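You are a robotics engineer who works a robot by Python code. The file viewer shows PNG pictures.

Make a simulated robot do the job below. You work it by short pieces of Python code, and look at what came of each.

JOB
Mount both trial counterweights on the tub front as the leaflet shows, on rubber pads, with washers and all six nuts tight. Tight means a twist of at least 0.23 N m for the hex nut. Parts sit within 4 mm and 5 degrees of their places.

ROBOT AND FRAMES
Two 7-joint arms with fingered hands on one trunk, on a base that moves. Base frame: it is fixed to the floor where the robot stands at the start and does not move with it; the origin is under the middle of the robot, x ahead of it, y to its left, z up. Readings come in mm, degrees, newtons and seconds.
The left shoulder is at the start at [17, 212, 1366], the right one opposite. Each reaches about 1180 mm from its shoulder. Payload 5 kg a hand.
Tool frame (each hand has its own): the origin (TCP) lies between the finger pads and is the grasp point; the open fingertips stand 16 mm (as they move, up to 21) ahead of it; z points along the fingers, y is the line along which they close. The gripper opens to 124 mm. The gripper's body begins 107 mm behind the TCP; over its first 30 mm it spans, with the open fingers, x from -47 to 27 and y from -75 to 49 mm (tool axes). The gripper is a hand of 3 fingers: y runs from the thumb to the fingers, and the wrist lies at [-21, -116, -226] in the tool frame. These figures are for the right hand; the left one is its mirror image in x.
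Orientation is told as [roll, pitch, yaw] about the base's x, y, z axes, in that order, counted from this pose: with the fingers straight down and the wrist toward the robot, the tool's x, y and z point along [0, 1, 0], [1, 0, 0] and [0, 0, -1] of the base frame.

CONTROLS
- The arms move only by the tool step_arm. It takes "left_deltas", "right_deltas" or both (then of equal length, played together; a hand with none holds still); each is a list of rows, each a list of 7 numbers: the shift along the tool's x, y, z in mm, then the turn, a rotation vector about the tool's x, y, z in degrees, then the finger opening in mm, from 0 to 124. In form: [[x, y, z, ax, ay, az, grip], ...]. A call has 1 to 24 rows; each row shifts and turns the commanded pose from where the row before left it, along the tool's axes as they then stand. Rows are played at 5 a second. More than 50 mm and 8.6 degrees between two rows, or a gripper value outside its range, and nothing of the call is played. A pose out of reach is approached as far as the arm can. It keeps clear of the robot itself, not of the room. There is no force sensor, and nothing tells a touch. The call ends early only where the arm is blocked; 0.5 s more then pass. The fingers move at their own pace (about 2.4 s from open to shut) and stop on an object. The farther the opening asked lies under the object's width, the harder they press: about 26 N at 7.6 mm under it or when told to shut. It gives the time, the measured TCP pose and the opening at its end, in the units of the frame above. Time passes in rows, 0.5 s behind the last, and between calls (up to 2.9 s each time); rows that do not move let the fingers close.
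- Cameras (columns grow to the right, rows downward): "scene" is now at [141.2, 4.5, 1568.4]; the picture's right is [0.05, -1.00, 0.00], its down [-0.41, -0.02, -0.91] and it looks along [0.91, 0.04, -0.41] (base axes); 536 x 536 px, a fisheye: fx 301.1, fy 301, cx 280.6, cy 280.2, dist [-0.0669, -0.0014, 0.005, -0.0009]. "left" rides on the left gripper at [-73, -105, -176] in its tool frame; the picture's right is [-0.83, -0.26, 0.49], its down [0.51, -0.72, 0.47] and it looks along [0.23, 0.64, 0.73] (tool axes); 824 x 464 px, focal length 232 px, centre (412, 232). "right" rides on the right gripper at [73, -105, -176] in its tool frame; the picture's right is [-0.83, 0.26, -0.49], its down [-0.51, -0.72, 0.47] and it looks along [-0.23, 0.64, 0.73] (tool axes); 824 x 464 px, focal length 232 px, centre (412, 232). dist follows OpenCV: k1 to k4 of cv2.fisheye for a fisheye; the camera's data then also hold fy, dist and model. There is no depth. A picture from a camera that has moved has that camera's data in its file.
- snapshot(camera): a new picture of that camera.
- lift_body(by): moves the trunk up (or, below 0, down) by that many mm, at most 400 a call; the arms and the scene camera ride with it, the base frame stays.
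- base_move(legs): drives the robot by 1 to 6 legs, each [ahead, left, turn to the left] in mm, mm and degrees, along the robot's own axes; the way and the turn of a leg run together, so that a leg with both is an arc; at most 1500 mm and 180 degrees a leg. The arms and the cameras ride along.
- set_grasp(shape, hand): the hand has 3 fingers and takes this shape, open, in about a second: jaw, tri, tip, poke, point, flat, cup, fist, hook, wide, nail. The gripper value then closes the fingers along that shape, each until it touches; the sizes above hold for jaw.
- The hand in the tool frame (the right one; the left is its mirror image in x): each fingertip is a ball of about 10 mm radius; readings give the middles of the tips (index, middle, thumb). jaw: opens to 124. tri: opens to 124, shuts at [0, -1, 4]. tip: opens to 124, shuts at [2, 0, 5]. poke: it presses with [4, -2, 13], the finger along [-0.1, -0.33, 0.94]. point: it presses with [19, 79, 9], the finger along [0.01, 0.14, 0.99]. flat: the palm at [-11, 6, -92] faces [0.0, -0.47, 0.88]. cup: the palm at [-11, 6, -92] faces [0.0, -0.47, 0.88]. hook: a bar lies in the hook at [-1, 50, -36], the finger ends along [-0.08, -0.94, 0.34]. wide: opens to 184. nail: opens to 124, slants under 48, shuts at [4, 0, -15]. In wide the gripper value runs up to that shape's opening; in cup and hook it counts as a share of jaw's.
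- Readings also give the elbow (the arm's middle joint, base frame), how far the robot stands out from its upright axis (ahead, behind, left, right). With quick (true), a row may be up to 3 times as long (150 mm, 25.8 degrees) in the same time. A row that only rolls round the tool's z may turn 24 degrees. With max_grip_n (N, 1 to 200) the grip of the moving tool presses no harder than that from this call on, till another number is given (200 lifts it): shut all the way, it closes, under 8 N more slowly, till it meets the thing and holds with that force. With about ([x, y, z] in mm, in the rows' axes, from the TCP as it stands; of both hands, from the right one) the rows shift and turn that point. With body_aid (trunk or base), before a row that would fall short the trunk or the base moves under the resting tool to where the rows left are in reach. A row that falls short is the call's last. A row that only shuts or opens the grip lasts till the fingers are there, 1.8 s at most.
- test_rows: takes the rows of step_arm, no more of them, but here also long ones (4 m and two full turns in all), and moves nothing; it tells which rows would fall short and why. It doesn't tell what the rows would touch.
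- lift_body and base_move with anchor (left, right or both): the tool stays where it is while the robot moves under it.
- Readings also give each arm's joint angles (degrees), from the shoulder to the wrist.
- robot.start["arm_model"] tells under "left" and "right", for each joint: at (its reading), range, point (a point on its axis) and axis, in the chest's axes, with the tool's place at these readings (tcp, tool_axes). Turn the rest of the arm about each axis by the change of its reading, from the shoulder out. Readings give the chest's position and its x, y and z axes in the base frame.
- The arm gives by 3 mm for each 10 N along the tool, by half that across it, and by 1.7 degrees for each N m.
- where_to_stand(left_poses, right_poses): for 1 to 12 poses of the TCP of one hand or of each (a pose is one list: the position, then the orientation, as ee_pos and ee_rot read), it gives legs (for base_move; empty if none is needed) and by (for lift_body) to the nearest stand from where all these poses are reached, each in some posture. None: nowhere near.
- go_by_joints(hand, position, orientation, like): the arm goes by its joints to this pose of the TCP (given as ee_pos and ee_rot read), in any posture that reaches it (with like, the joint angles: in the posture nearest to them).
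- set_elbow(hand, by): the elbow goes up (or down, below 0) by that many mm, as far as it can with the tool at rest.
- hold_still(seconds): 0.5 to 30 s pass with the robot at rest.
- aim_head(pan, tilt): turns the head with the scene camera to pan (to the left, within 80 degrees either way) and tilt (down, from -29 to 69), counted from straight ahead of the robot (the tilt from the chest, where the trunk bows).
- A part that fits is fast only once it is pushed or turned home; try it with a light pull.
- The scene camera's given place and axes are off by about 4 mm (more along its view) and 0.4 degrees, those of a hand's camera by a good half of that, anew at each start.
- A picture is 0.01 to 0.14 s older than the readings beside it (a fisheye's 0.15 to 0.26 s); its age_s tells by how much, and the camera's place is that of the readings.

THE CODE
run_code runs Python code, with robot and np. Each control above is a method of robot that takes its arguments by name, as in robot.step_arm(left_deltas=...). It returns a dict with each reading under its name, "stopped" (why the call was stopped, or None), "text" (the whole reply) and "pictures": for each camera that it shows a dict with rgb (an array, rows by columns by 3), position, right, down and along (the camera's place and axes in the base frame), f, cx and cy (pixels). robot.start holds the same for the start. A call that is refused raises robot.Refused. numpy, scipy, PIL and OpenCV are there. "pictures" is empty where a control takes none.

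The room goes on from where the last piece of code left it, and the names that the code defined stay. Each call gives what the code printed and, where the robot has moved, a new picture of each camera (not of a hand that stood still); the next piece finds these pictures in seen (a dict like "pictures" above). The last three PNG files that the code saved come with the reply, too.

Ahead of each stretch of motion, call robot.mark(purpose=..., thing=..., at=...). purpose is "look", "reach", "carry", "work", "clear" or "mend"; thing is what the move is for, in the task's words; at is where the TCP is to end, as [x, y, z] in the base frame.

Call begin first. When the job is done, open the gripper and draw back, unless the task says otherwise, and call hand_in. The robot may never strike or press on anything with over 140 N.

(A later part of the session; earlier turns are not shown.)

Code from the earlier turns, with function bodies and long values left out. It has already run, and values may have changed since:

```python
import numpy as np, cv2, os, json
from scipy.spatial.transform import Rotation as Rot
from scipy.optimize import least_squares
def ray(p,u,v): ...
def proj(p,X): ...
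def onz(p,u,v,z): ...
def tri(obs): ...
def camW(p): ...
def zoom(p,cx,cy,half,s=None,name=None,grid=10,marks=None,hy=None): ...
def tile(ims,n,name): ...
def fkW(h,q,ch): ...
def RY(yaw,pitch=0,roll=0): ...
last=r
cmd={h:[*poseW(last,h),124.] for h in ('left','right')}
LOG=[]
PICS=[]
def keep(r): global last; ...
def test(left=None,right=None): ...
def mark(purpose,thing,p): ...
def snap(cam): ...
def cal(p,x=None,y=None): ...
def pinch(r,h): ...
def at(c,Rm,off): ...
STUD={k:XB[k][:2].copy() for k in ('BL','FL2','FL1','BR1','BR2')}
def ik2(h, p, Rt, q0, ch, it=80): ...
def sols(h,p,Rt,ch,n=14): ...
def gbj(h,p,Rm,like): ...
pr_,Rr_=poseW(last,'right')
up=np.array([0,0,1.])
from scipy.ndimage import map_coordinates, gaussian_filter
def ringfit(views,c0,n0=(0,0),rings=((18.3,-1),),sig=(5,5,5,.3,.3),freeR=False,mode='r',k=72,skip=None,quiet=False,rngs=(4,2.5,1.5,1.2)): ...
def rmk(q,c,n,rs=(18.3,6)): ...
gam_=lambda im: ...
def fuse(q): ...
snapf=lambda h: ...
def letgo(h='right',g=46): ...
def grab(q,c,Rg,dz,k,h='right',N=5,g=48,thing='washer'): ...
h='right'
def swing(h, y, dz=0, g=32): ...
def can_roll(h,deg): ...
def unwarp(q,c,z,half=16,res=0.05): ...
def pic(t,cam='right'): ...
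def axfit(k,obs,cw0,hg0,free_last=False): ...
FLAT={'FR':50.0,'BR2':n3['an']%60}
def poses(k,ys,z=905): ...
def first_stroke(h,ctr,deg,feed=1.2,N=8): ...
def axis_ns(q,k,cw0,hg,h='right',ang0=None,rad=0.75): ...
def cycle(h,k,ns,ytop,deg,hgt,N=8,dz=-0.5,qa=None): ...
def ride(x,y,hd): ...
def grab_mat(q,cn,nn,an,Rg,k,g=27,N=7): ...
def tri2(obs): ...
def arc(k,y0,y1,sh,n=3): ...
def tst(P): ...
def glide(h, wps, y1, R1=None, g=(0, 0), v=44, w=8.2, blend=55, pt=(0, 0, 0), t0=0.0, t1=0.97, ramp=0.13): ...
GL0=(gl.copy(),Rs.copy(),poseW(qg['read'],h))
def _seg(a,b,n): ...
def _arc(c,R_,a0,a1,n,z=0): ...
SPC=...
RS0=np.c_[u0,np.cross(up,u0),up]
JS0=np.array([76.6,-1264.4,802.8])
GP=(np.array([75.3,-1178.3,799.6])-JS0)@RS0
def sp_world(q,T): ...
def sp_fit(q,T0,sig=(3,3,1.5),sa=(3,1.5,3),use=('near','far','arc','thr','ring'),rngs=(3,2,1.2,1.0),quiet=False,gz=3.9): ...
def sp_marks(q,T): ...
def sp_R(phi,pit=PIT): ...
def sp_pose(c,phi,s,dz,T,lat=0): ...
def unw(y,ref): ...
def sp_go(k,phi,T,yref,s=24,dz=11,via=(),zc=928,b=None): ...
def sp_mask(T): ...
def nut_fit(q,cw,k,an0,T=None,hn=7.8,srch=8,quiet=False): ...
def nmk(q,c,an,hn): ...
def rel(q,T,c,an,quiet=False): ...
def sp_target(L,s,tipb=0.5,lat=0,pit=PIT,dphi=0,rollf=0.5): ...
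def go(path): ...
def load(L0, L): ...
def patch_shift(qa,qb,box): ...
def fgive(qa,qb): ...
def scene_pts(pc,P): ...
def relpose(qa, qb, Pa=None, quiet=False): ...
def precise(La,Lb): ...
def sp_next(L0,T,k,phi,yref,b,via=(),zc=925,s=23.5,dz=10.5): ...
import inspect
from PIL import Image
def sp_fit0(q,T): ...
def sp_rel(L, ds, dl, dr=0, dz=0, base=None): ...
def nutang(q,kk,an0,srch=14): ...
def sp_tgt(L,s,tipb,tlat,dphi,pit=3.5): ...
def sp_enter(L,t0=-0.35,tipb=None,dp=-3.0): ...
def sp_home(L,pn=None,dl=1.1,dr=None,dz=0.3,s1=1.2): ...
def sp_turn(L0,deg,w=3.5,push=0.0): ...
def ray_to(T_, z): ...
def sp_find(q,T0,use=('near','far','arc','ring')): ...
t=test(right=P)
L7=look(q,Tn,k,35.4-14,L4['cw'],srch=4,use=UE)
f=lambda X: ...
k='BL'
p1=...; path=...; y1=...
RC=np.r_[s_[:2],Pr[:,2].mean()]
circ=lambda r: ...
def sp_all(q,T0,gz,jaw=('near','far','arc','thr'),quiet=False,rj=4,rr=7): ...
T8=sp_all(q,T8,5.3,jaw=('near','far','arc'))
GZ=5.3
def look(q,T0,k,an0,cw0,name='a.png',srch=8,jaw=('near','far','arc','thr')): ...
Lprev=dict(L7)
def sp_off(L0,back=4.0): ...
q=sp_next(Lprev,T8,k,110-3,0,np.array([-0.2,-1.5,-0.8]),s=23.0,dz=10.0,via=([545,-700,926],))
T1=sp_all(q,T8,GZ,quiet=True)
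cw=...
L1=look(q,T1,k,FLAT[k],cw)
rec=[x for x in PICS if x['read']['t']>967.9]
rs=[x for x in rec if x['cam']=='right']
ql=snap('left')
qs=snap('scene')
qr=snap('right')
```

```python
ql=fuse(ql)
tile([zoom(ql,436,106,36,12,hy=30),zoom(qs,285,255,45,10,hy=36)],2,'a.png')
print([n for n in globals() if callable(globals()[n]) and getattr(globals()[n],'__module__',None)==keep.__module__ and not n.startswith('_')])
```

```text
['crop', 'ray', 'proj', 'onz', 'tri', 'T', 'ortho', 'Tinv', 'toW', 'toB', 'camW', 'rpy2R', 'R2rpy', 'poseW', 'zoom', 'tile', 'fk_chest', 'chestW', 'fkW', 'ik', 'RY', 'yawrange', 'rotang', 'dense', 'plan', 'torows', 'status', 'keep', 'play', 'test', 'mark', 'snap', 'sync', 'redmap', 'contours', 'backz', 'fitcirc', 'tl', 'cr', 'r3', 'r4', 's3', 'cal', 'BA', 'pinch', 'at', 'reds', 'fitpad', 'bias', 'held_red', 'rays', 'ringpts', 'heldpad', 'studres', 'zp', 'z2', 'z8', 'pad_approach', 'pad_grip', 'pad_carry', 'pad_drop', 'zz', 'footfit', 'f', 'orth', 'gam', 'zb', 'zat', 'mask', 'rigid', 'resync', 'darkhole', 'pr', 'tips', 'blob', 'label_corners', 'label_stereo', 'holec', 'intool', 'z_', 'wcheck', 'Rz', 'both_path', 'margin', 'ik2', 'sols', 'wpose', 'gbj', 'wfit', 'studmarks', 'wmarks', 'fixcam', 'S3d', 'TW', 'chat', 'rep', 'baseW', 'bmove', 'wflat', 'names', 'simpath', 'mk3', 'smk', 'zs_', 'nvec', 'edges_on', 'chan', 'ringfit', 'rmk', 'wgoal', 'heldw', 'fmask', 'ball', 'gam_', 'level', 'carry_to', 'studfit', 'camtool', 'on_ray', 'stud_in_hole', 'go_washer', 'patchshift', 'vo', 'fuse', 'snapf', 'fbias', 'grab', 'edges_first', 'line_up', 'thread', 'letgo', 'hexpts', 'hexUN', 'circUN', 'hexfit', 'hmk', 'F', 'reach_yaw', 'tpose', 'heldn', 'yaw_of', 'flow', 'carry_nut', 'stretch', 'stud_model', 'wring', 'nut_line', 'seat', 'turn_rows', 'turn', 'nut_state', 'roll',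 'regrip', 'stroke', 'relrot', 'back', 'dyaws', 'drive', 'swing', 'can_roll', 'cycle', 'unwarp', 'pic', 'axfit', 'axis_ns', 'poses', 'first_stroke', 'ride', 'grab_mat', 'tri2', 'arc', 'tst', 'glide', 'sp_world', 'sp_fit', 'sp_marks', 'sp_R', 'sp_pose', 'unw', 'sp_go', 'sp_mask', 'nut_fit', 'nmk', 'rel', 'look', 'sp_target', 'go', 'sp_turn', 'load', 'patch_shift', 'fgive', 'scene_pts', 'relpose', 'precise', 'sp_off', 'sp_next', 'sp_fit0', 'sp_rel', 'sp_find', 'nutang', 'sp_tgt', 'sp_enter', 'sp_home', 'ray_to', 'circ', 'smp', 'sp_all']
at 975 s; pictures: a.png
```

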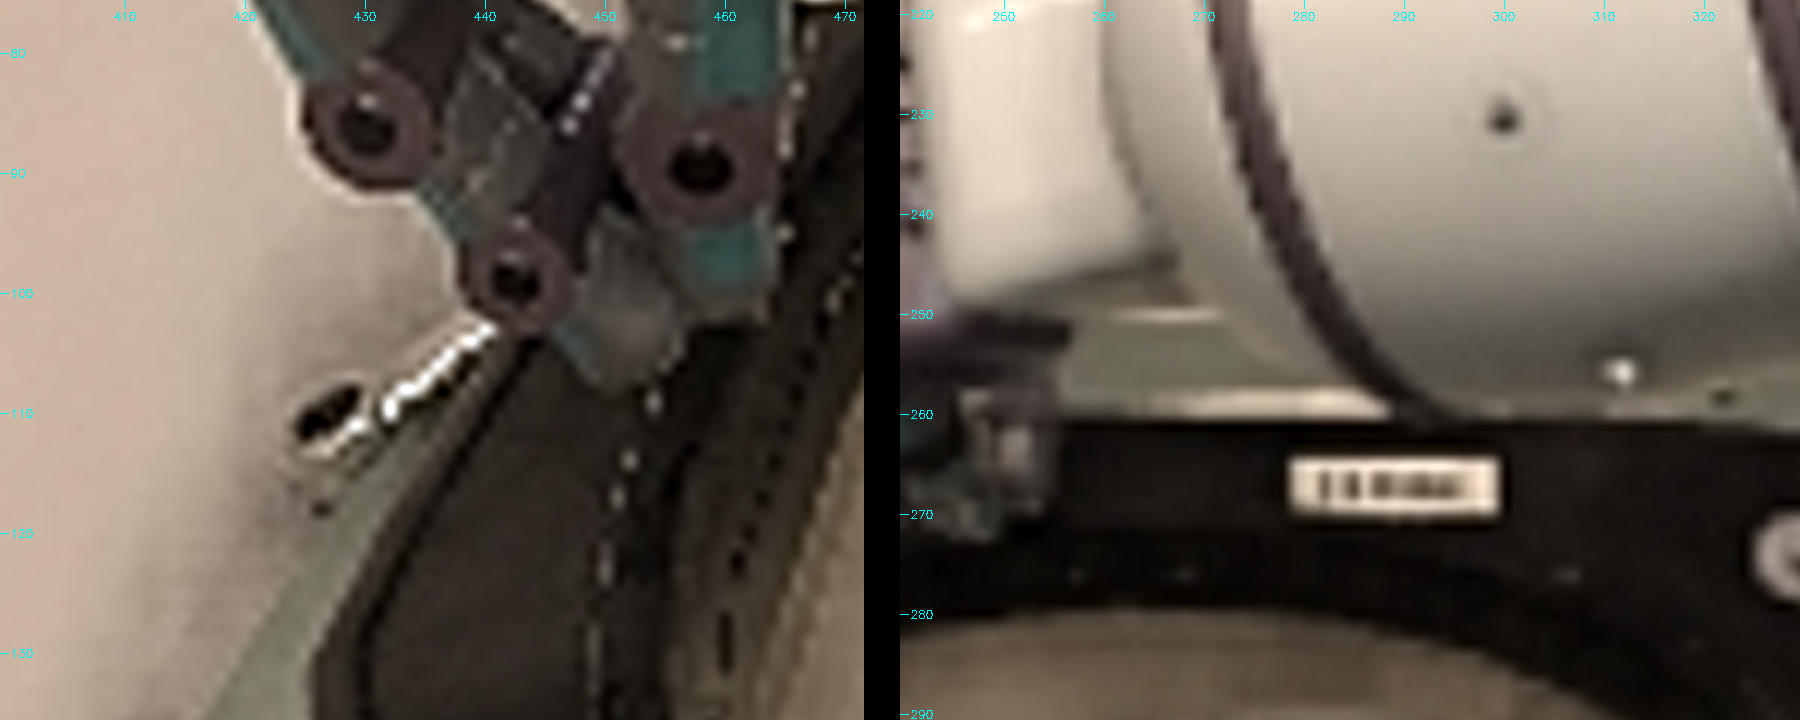

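```python
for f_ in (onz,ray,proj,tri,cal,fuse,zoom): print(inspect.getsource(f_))
pl=cal(ql)
for nm,uv,z in (('ring',(426.8,110),790),('shaft',(440,103),786),('shaft2',(432,109),786),('edge',(415,135),780),('edge2',(427,119),780),('edge3',(278,360),780),('edge4',(385,180),780)): print(nm,np.round(onz(pl,uv,z)))
pr_=cal(fuse(qr))
for uv in ((103,0),(250,105),(410,218),(500,294)): print('edge r',np.round(onz(pr_,uv,780)))
for uv in ((260,250),(272,250),(180,251),(370,253)): print('scene',np.round(onz(qs,uv,783)))
```

```text
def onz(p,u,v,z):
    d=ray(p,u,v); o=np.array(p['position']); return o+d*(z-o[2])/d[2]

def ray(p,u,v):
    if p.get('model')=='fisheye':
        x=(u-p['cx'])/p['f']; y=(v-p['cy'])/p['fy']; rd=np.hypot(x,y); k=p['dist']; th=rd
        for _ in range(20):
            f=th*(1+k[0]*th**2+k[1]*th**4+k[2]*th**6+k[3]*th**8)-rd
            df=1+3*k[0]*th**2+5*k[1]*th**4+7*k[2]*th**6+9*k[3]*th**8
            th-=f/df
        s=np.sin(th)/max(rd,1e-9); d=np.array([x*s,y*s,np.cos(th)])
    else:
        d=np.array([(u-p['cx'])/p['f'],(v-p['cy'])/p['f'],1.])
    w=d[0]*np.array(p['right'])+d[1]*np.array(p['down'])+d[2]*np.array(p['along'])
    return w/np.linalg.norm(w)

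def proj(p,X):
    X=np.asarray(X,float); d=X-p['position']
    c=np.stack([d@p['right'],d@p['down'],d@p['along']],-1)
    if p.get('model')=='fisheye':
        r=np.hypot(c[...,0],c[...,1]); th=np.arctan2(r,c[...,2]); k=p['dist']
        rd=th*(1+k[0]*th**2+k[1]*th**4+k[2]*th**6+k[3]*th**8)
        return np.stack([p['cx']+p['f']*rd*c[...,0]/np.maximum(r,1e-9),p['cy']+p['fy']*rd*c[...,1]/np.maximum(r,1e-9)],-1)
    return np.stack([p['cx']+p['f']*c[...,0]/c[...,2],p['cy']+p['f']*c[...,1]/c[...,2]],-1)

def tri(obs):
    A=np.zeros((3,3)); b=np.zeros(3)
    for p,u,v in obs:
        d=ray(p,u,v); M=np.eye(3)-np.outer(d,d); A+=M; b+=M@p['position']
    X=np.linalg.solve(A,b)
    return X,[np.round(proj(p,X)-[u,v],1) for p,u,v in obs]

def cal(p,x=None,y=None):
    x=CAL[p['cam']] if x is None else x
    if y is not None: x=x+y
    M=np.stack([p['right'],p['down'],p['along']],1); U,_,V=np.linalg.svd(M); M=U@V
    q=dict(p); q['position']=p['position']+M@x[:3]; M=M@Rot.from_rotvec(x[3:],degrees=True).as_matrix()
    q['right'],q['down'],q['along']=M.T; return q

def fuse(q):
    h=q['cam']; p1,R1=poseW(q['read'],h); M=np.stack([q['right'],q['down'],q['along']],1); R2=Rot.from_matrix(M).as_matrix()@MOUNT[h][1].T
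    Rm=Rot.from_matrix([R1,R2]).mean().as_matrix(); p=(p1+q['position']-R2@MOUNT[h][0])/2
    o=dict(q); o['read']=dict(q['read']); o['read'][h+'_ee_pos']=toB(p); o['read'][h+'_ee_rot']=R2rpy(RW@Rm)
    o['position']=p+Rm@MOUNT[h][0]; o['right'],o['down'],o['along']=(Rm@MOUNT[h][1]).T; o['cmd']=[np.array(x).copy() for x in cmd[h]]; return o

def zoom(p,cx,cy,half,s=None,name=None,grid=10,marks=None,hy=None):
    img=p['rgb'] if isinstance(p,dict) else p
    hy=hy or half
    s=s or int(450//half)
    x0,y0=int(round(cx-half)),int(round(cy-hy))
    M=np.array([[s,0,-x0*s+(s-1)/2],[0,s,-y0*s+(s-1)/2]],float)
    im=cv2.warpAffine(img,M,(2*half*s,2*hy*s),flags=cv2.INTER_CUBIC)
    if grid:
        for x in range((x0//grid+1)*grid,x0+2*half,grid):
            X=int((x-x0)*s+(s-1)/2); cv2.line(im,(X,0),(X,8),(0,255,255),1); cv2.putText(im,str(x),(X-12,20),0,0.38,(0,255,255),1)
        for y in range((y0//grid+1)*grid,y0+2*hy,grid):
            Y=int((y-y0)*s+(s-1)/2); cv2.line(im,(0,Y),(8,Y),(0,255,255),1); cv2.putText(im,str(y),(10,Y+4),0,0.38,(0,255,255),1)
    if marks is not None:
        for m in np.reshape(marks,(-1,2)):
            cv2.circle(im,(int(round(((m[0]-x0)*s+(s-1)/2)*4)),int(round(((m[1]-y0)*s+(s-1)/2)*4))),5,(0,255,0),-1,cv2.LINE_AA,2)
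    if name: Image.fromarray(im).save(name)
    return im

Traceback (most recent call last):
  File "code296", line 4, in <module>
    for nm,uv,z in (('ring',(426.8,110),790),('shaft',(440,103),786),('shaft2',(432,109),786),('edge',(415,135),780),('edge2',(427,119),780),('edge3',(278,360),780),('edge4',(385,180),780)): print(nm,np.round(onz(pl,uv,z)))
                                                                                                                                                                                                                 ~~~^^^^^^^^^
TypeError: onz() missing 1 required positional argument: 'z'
at 975 s; pictures: none, as the robot has not moved
```

```python
pl=cal(ql)
for nm,uv,z in (('ring',(426.8,110),790),('shaft',(440,103),786),('shaft2',(432,109),786),('edge',(415,135),780),('edge2',(427,119),780),('edge3',(278,360),780),('edge4',(385,180),780)): print(nm,np.round(onz(pl,*uv,z)))
pr_=cal(fuse(qr))
for uv in ((103,0),(250,105),(410,218),(500,294)): print('edge r',np.round(onz(pr_,*uv,780)))
for uv in ((260,250),(272,250),(180,251),(370,253),(276,258.3)): print('scene',np.round(onz(qs,*uv,783)))
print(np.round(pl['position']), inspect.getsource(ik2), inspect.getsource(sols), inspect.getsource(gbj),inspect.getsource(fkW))
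print({k_:v for k_,v in last.items() if k_ not in('pictures','text')})
```

```text
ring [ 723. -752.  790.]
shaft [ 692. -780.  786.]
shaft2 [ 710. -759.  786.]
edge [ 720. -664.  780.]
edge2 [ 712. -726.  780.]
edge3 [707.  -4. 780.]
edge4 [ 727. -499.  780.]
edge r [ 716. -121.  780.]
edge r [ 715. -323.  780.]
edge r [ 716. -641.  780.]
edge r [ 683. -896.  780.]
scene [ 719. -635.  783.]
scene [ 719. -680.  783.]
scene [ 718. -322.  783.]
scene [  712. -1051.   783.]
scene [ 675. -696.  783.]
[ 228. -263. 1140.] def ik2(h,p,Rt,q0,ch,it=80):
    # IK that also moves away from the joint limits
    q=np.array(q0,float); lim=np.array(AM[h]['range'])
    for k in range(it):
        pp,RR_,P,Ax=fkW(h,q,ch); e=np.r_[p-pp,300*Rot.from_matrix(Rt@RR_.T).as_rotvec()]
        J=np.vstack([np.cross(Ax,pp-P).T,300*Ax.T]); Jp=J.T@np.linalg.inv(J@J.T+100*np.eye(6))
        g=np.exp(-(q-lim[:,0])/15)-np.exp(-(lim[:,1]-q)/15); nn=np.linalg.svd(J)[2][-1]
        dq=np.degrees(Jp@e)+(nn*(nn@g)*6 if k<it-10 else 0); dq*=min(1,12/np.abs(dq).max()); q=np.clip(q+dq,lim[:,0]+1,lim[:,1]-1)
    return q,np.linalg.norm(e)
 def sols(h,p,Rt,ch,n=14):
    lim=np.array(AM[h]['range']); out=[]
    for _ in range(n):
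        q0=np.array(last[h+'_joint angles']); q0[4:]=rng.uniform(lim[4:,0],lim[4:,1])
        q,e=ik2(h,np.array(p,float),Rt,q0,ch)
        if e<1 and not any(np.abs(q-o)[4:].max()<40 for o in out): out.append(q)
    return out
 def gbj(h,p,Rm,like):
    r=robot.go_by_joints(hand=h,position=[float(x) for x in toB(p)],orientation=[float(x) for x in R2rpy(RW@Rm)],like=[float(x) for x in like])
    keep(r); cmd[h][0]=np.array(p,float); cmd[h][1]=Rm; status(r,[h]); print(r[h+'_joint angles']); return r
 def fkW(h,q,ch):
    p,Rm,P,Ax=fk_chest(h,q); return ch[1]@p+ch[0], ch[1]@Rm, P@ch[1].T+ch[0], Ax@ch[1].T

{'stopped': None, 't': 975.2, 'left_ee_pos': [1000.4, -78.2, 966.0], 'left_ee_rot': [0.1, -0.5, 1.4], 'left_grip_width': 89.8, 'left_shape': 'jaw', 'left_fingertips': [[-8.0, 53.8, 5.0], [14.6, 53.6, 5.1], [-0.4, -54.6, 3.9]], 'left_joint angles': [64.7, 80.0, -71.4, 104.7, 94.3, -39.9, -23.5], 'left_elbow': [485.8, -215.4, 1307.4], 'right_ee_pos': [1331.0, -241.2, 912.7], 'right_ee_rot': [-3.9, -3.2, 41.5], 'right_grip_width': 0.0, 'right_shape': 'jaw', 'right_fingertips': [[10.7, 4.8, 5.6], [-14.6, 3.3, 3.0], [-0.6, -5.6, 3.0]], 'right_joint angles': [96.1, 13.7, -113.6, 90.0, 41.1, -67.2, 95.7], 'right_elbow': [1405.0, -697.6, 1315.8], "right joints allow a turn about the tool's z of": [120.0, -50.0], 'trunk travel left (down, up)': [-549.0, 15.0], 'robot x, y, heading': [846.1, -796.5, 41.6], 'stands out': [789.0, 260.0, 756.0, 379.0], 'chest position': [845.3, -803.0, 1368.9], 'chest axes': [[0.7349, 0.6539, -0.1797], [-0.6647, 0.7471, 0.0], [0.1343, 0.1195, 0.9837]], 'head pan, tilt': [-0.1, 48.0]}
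at 975 s; pictures: none, as the robot has not moved
```

```python
sc=[x for x in PICS if x['cam']=='scene']; print(len(sc),[ (i,x['read']['t'] if x['read'] else None) for i,x in enumerate(sc)][::max(1,len(sc)//20)])
tile([zoom(qs,490,330,46,9,hy=46),zoom(sc[0],268,268,207,2,hy=207)],2,'a.png')
Image.fromarray(L7['q']['rgb']).resize((1648,928),Image.BICUBIC).save('b.png')
```

```text
35 [(0, 18.6), (1, 20.1), (2, 21.9), (3, 31.6), (4, 52.9), (5, 67.7), (6, 112.2), (7, 118.5), (8, 126.1), (9, 127.5), (10, 147.9), (11, 153.4), (12, 154.5), (13, 156.0), (14, 158.4), (15, 173.8), (16, 188.6), (17, 204.4), (18, 210.8), (19, 219.7), (20, 222.9), (21, 236.3), (22, 251.1), (23, 251.1), (24, 260.2), (25, 273.7), (26, 277.3), (27, 289.6), (28, 313.6), (29, 316.5), (30, 318.6), (31, 325.8), (32, 331.8), (33, 685.8), (34, 975.2)]
at 975 s; pictures: a.png, b.png
```

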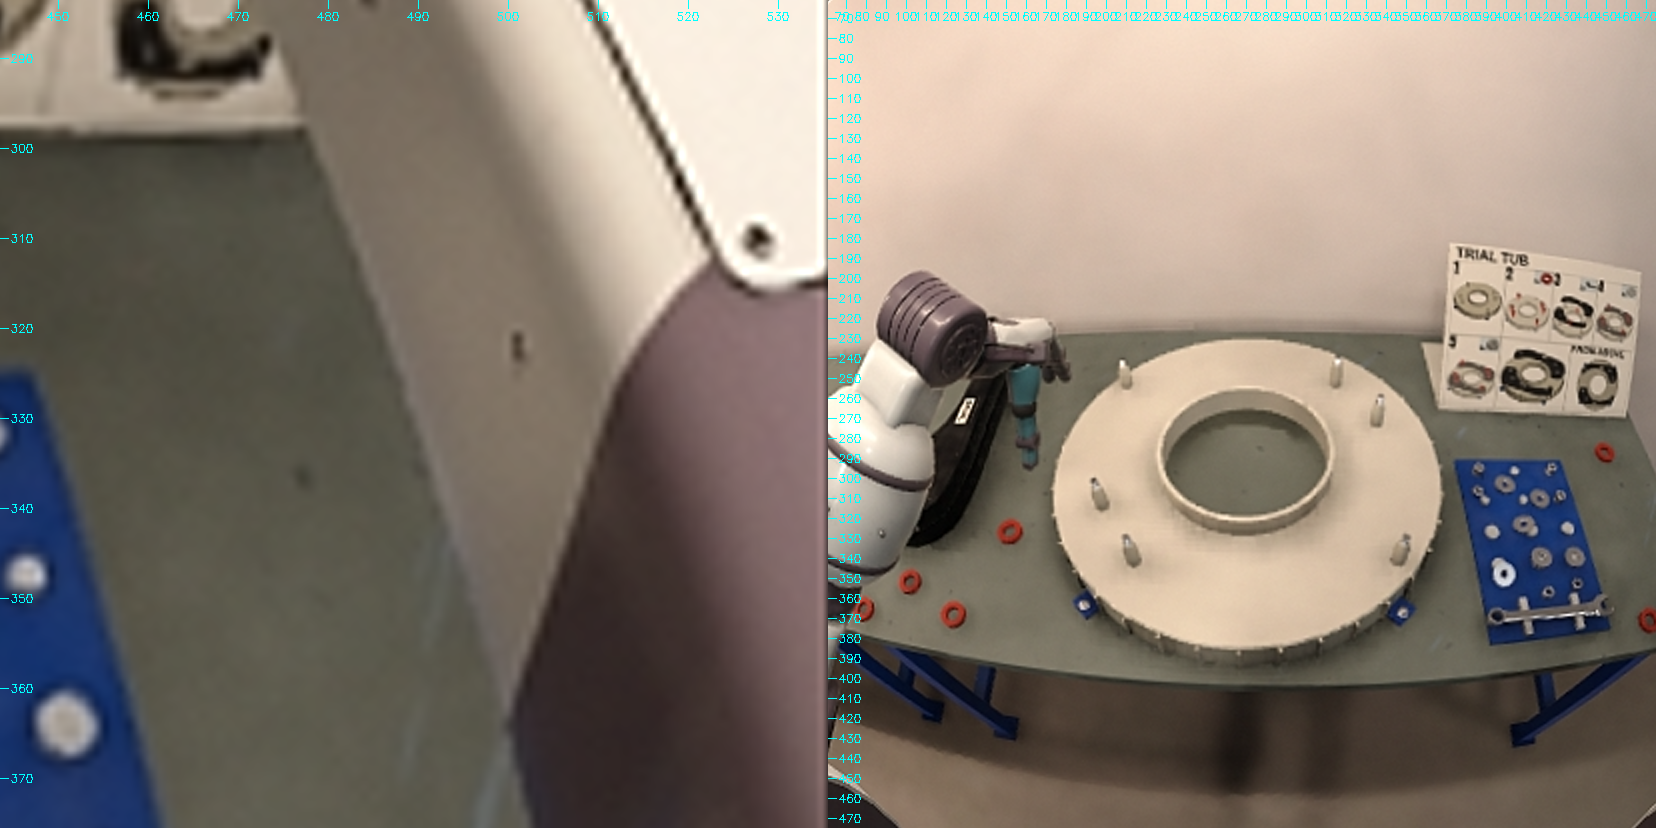

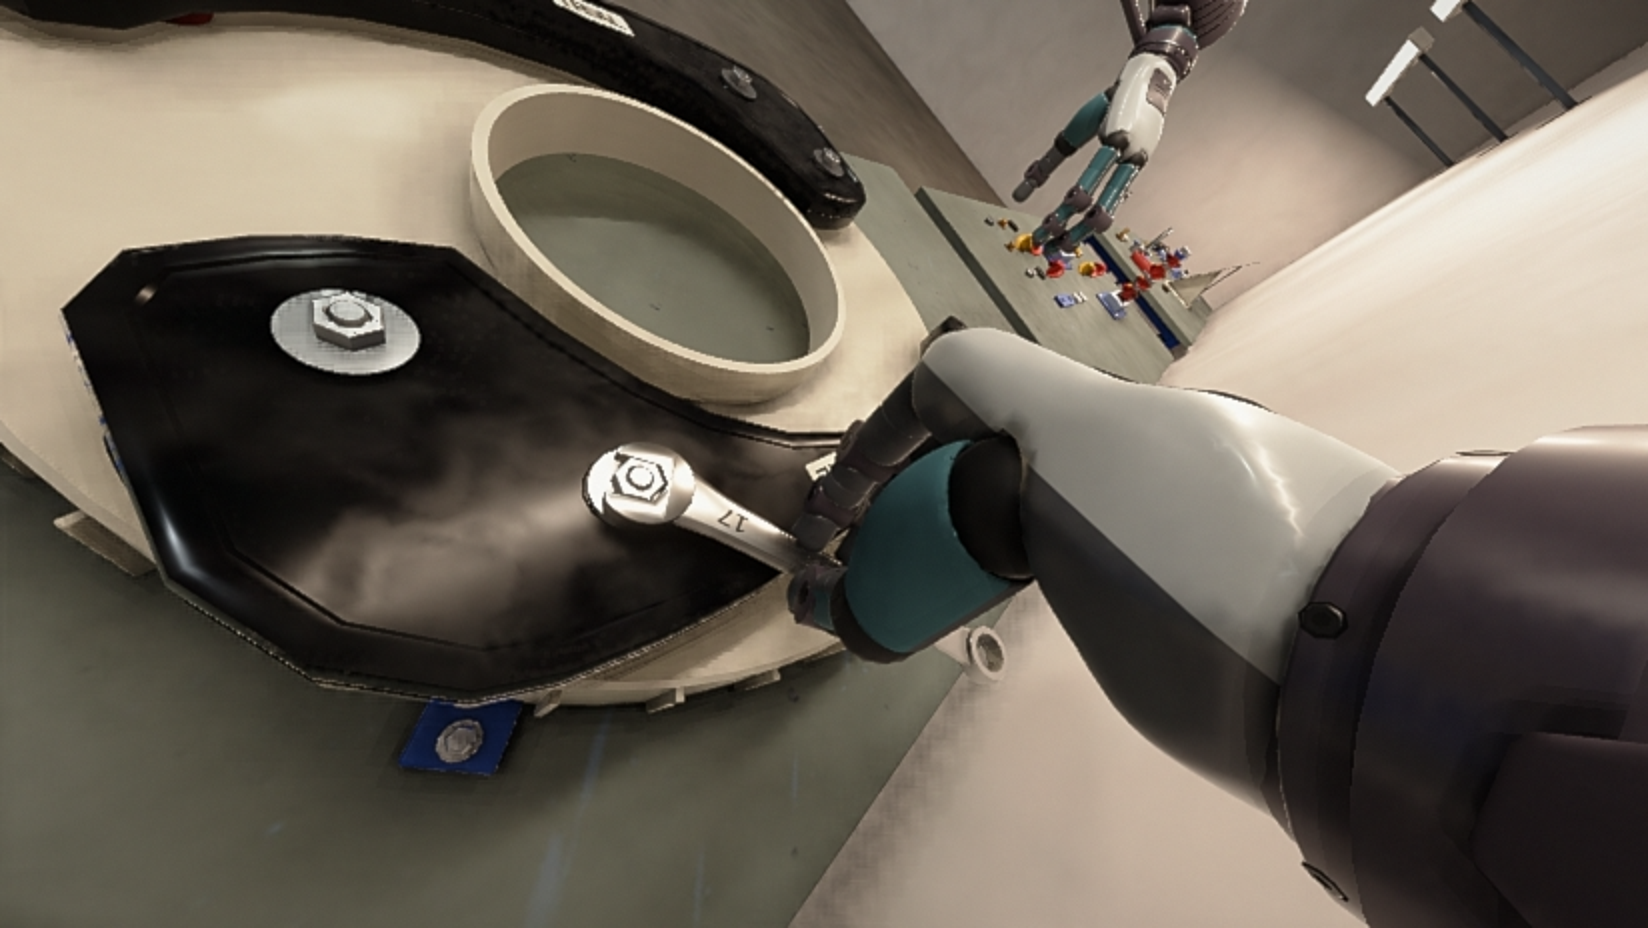

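```python
q0=camW(robot.start['pictures']['scene']); ims=[]
for qq in (q0,sc[33],sc[26]):
    mk=np.array([[x,y,0] for x in (716,816) for y in np.arange(-4000,3000,150)],float); U=proj(qq,mk); ok=((mk-qq['position'])@qq['along']>0)
    ims.append(gam_(zoom(qq,268,330,268,2,hy=200,marks=U[ok],grid=50)))
Image.fromarray(ims[0]).resize((1608,1200),Image.BICUBIC).save('a.png'); Image.fromarray(ims[2]).resize((1608,1200),Image.BICUBIC).save('b.png')
```

```text
at 975 s; pictures: a.png, b.png
```

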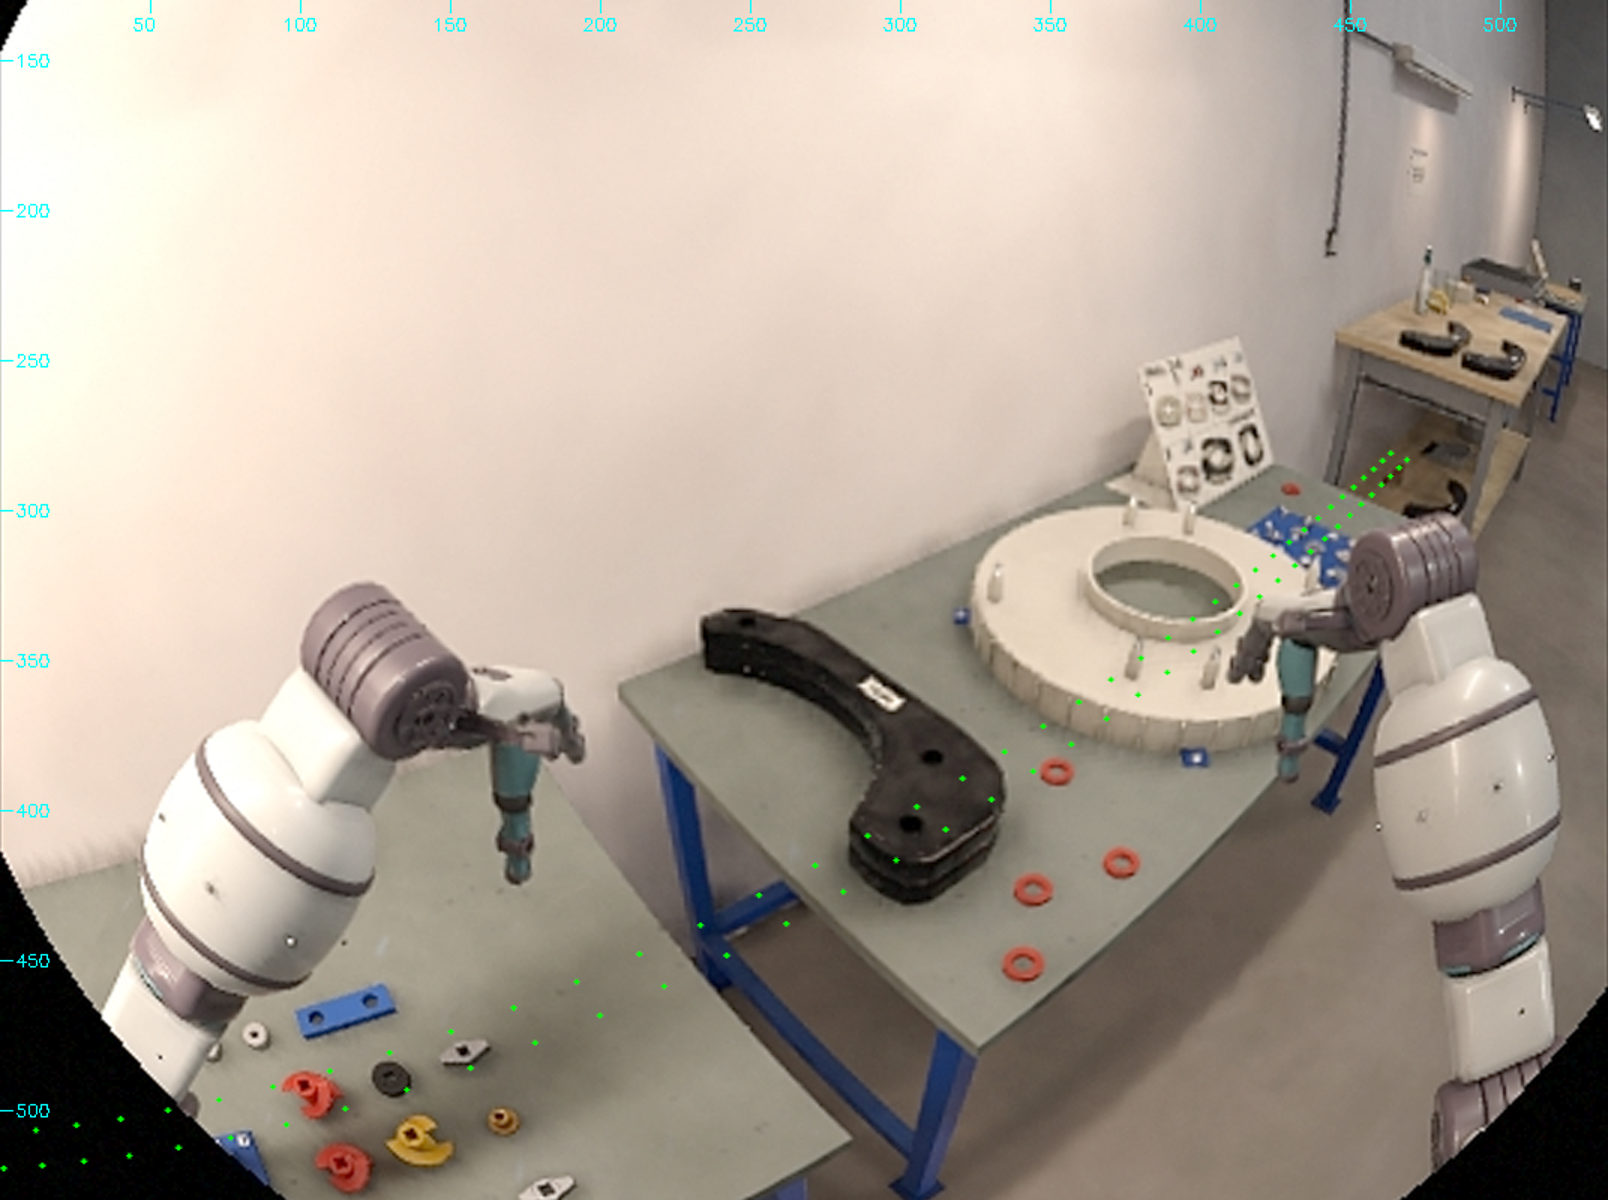

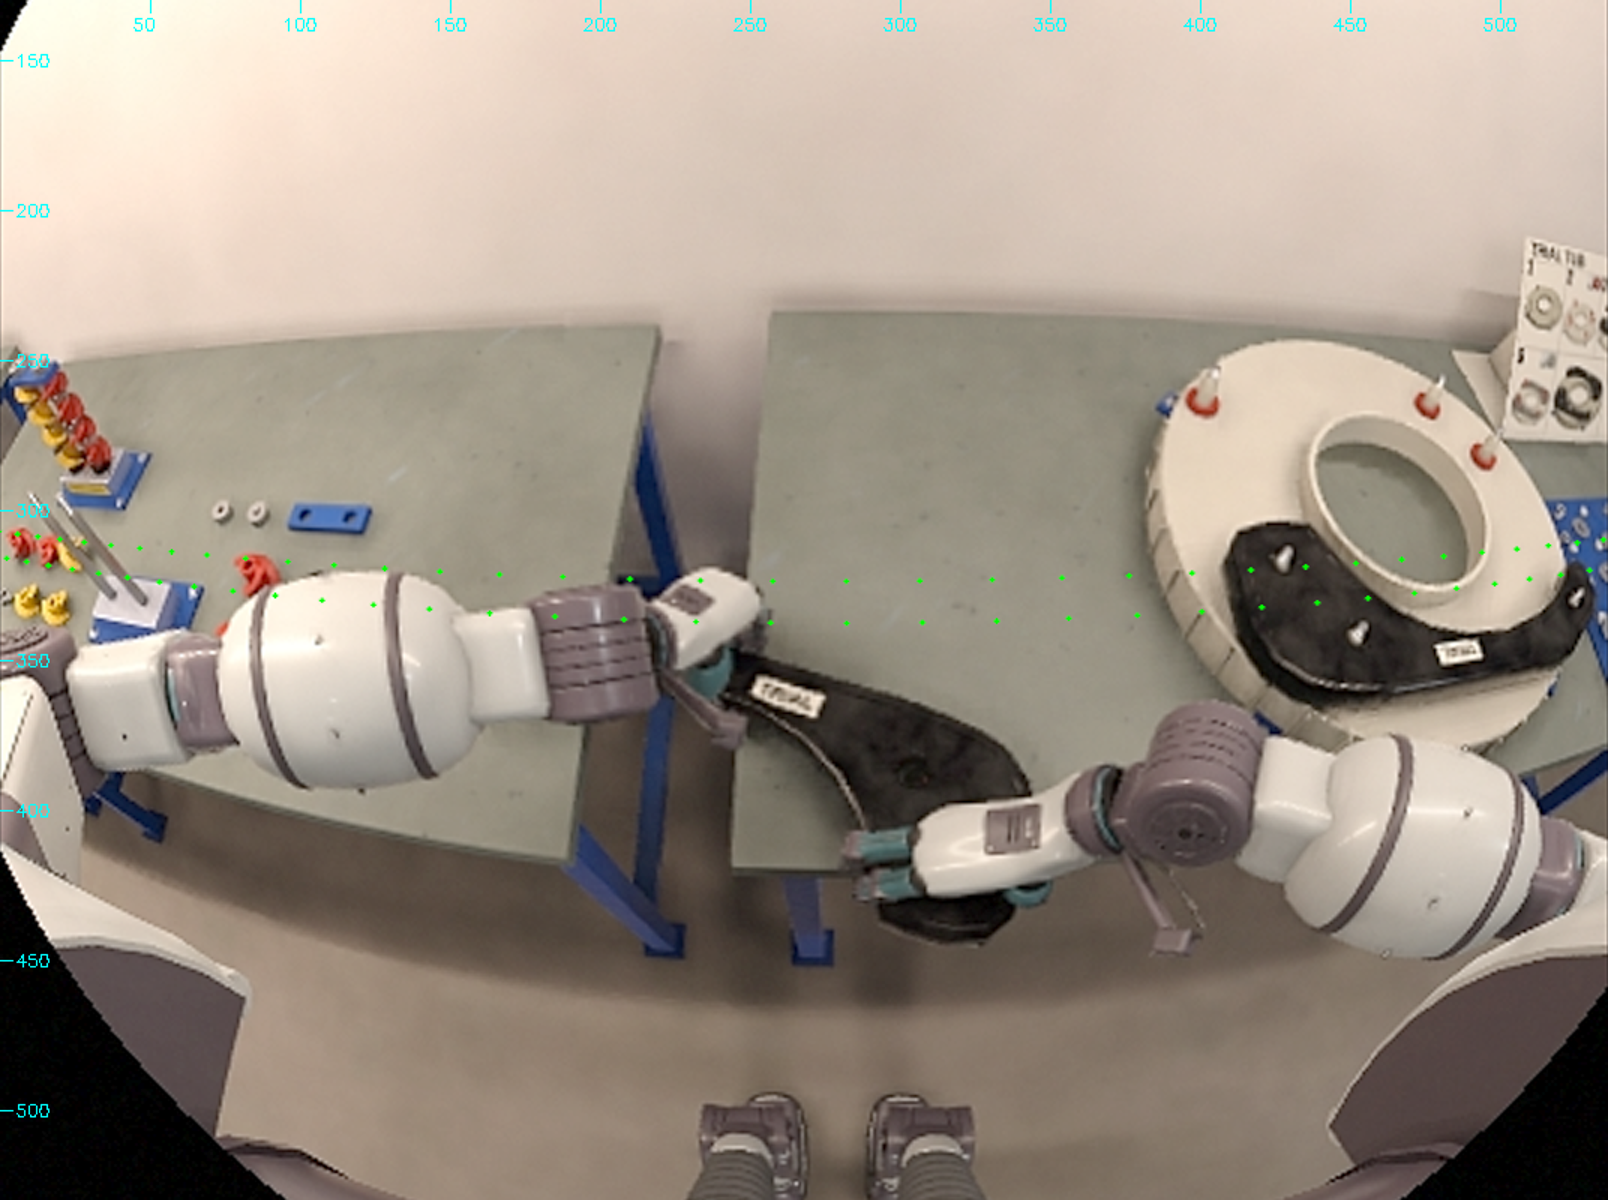

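```python
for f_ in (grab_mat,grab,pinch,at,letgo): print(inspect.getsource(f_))
y1=-46; p1=np.array([622,-812,938.])
path=glide(h,[[520,-640,935],p1],y1,RY(y1),g=(0,0),blend=40)
t=test(right=path+[[np.array([650,-817,790.]),RY(y1),0]]); assert 'every row' in t['text']
mark('mend','spanner',p1); q=go(path)
Image.fromarray(q['rgb']).resize((1648,928),Image.BICUBIC).save('a.png'); ql=snapf('left'); tile([zoom(ql,450,90,70,10,hy=50)],1,'b.png')
```

```text
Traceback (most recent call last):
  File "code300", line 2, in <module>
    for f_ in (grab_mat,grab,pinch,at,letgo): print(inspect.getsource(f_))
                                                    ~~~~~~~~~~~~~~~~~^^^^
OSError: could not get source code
at 975 s; pictures: none, as the robot has not moved
```

```python
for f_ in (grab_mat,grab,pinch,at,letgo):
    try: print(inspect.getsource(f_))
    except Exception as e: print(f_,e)
y1=-46; p1=np.array([622,-812,938.])
path=glide(h,[[520,-640,935],p1],y1,RY(y1),g=(0,0),blend=40)
t=test(right=path+[[np.array([650,-817,790.]),RY(y1),0]]); assert 'every row' in t['text']
mark('mend','spanner',p1); q=go(path)
Image.fromarray(q['rgb']).resize((1648,928),Image.BICUBIC).save('a.png'); ql=snapf('left'); tile([zoom(ql,450,90,70,10,hy=50)],1,'b.png')
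```

```text
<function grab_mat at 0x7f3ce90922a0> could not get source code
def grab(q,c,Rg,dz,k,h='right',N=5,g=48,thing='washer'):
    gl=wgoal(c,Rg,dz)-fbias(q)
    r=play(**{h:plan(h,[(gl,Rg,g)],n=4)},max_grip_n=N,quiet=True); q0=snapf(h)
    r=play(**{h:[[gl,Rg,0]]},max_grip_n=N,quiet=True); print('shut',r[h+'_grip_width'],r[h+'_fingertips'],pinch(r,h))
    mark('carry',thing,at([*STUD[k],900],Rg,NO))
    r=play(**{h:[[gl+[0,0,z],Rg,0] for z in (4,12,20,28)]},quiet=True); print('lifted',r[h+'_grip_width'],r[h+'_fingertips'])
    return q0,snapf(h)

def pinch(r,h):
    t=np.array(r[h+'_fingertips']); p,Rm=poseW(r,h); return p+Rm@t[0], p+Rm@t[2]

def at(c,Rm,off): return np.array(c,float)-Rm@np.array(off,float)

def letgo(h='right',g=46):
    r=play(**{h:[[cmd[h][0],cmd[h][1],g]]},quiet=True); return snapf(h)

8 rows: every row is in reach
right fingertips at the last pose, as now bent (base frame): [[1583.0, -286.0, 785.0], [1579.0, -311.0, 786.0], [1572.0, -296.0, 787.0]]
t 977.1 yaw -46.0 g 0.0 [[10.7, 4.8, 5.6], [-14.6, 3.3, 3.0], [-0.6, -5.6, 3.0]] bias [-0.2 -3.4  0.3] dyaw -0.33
at 977 s; pictures: scene, right, a.png, b.png
```

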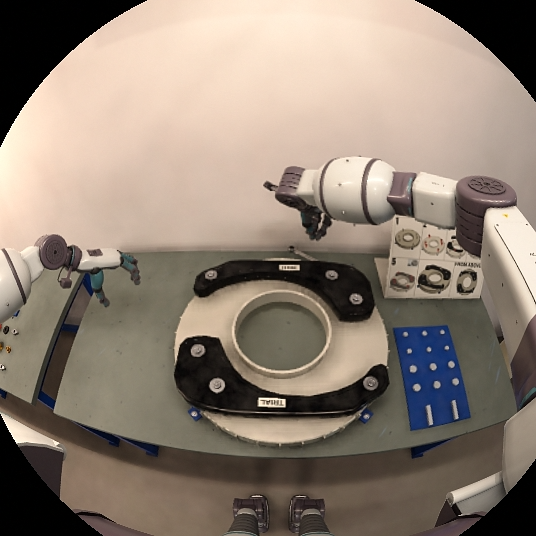

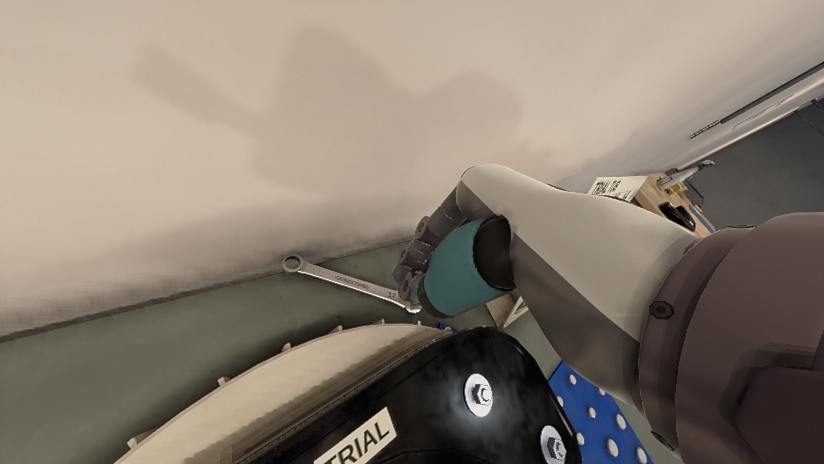

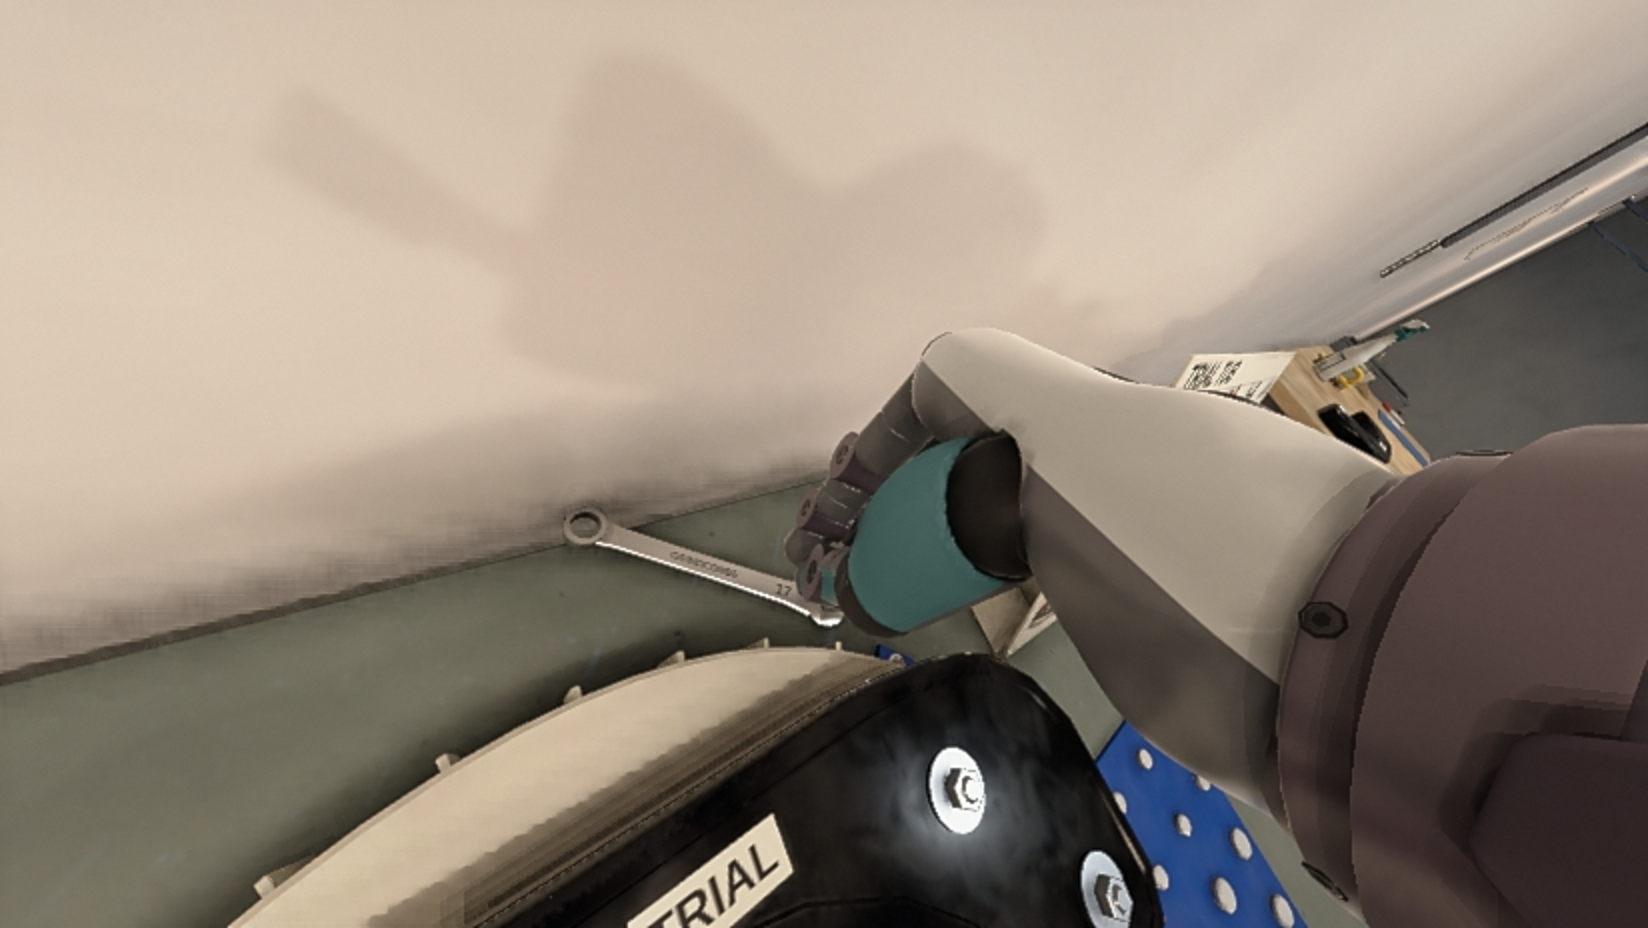

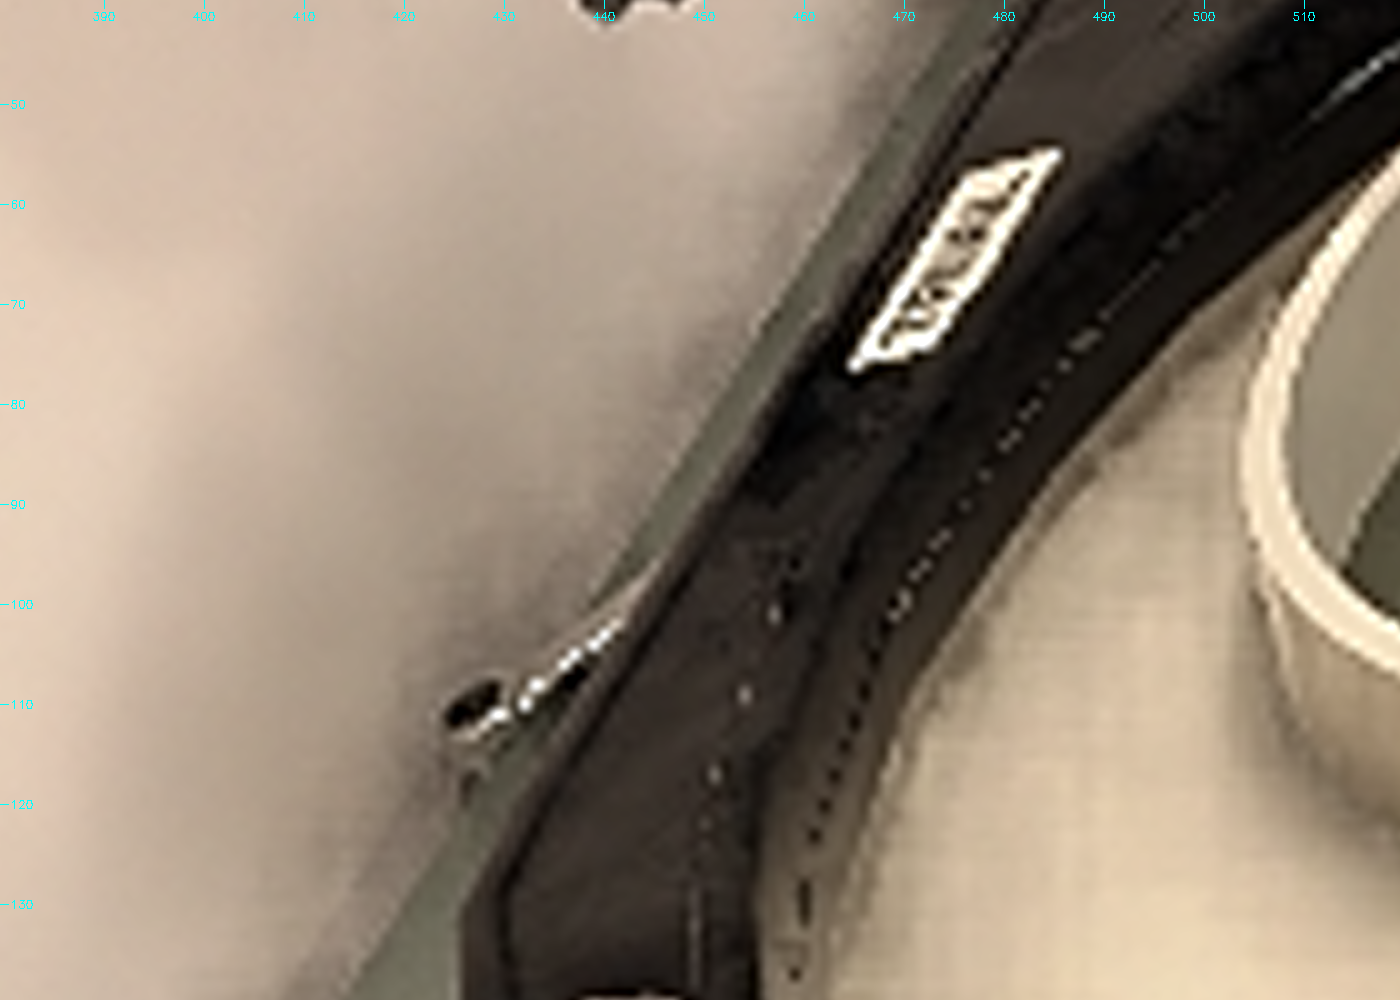

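```python
pc=cal(q); zoom(q,355,290,85,10,name='a.png',hy=50)
X,e=tri([(pc,292.3,262.6),(cal(ql),426.8,110.2)]); print('ring by two cameras',np.round(X,1),e)
for nm,uv,z in (('ring',(292.3,262.6),791),('shaft',(310,268.5),787),('shaft',(352,283),786),('shaft',(390,294.5),786),('jaw',(414,311),785),('edge',(50,329),780),('edge',(250,278),780),('edge',(400,243),780),('gap',(50,324),780),('tub',(380,324),838),('tub',(340,330),838),('tub',(290,346),838),('tub',(430,326),838)):
    P_=onz(pc,*uv,z); print(nm,np.round(P_,1),round(np.linalg.norm(P_[:2]-[321,-720])))
print(JS0,RS0,GL0); print([ (n_,globals()[n_]) for n_ in ('NO',) if n_ in globals()])
```

```text
ring by two cameras [ 722.3 -753.7  788.8] [array([-1.4, -0.8]), array([ 0.6, -0.3])]
ring [ 719.8 -754.5  791. ] 400
shaft [ 706.9 -774.1  787. ] 390
shaft [ 669.1 -823.   786. ] 363
shaft [ 632.7 -873.4  786. ] 347
jaw [ 594.5 -902.1  785. ] 329
edge [ 715.6 -563.6  780. ] 424
edge [ 716.9 -706.6  780. ] 396
edge [ 712.8 -937.3  780. ] 448
gap [ 720.  -563.5  780. ] 429
tub [ 599.9 -816.8  838. ] 295
tub [ 612.9 -770.9  838. ] 296
tub [ 618.7 -721.9  838. ] 298
tub [ 569.  -881.9  838. ] 296
[   76.6 -1264.4   802.8] [[ 0.3  1.   0. ]
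 [-1.   0.3  0. ]
 [ 0.  -0.   1. ]] (array([   75.4, -1176.5,   807. ]), array([[-0., -1.,  0.],
       [-1.,  0.,  0.],
       [ 0.,  0., -1.]]), (array([   75.3, -1178.4,   803.4]), array([[-0., -1.,  0.],
       [-1.,  0.,  0.],
       [-0., -0., -1.]])))
[('NO', array([  3.6,  -1.2, -14.8]))]
at 977 s; pictures: a.png
```

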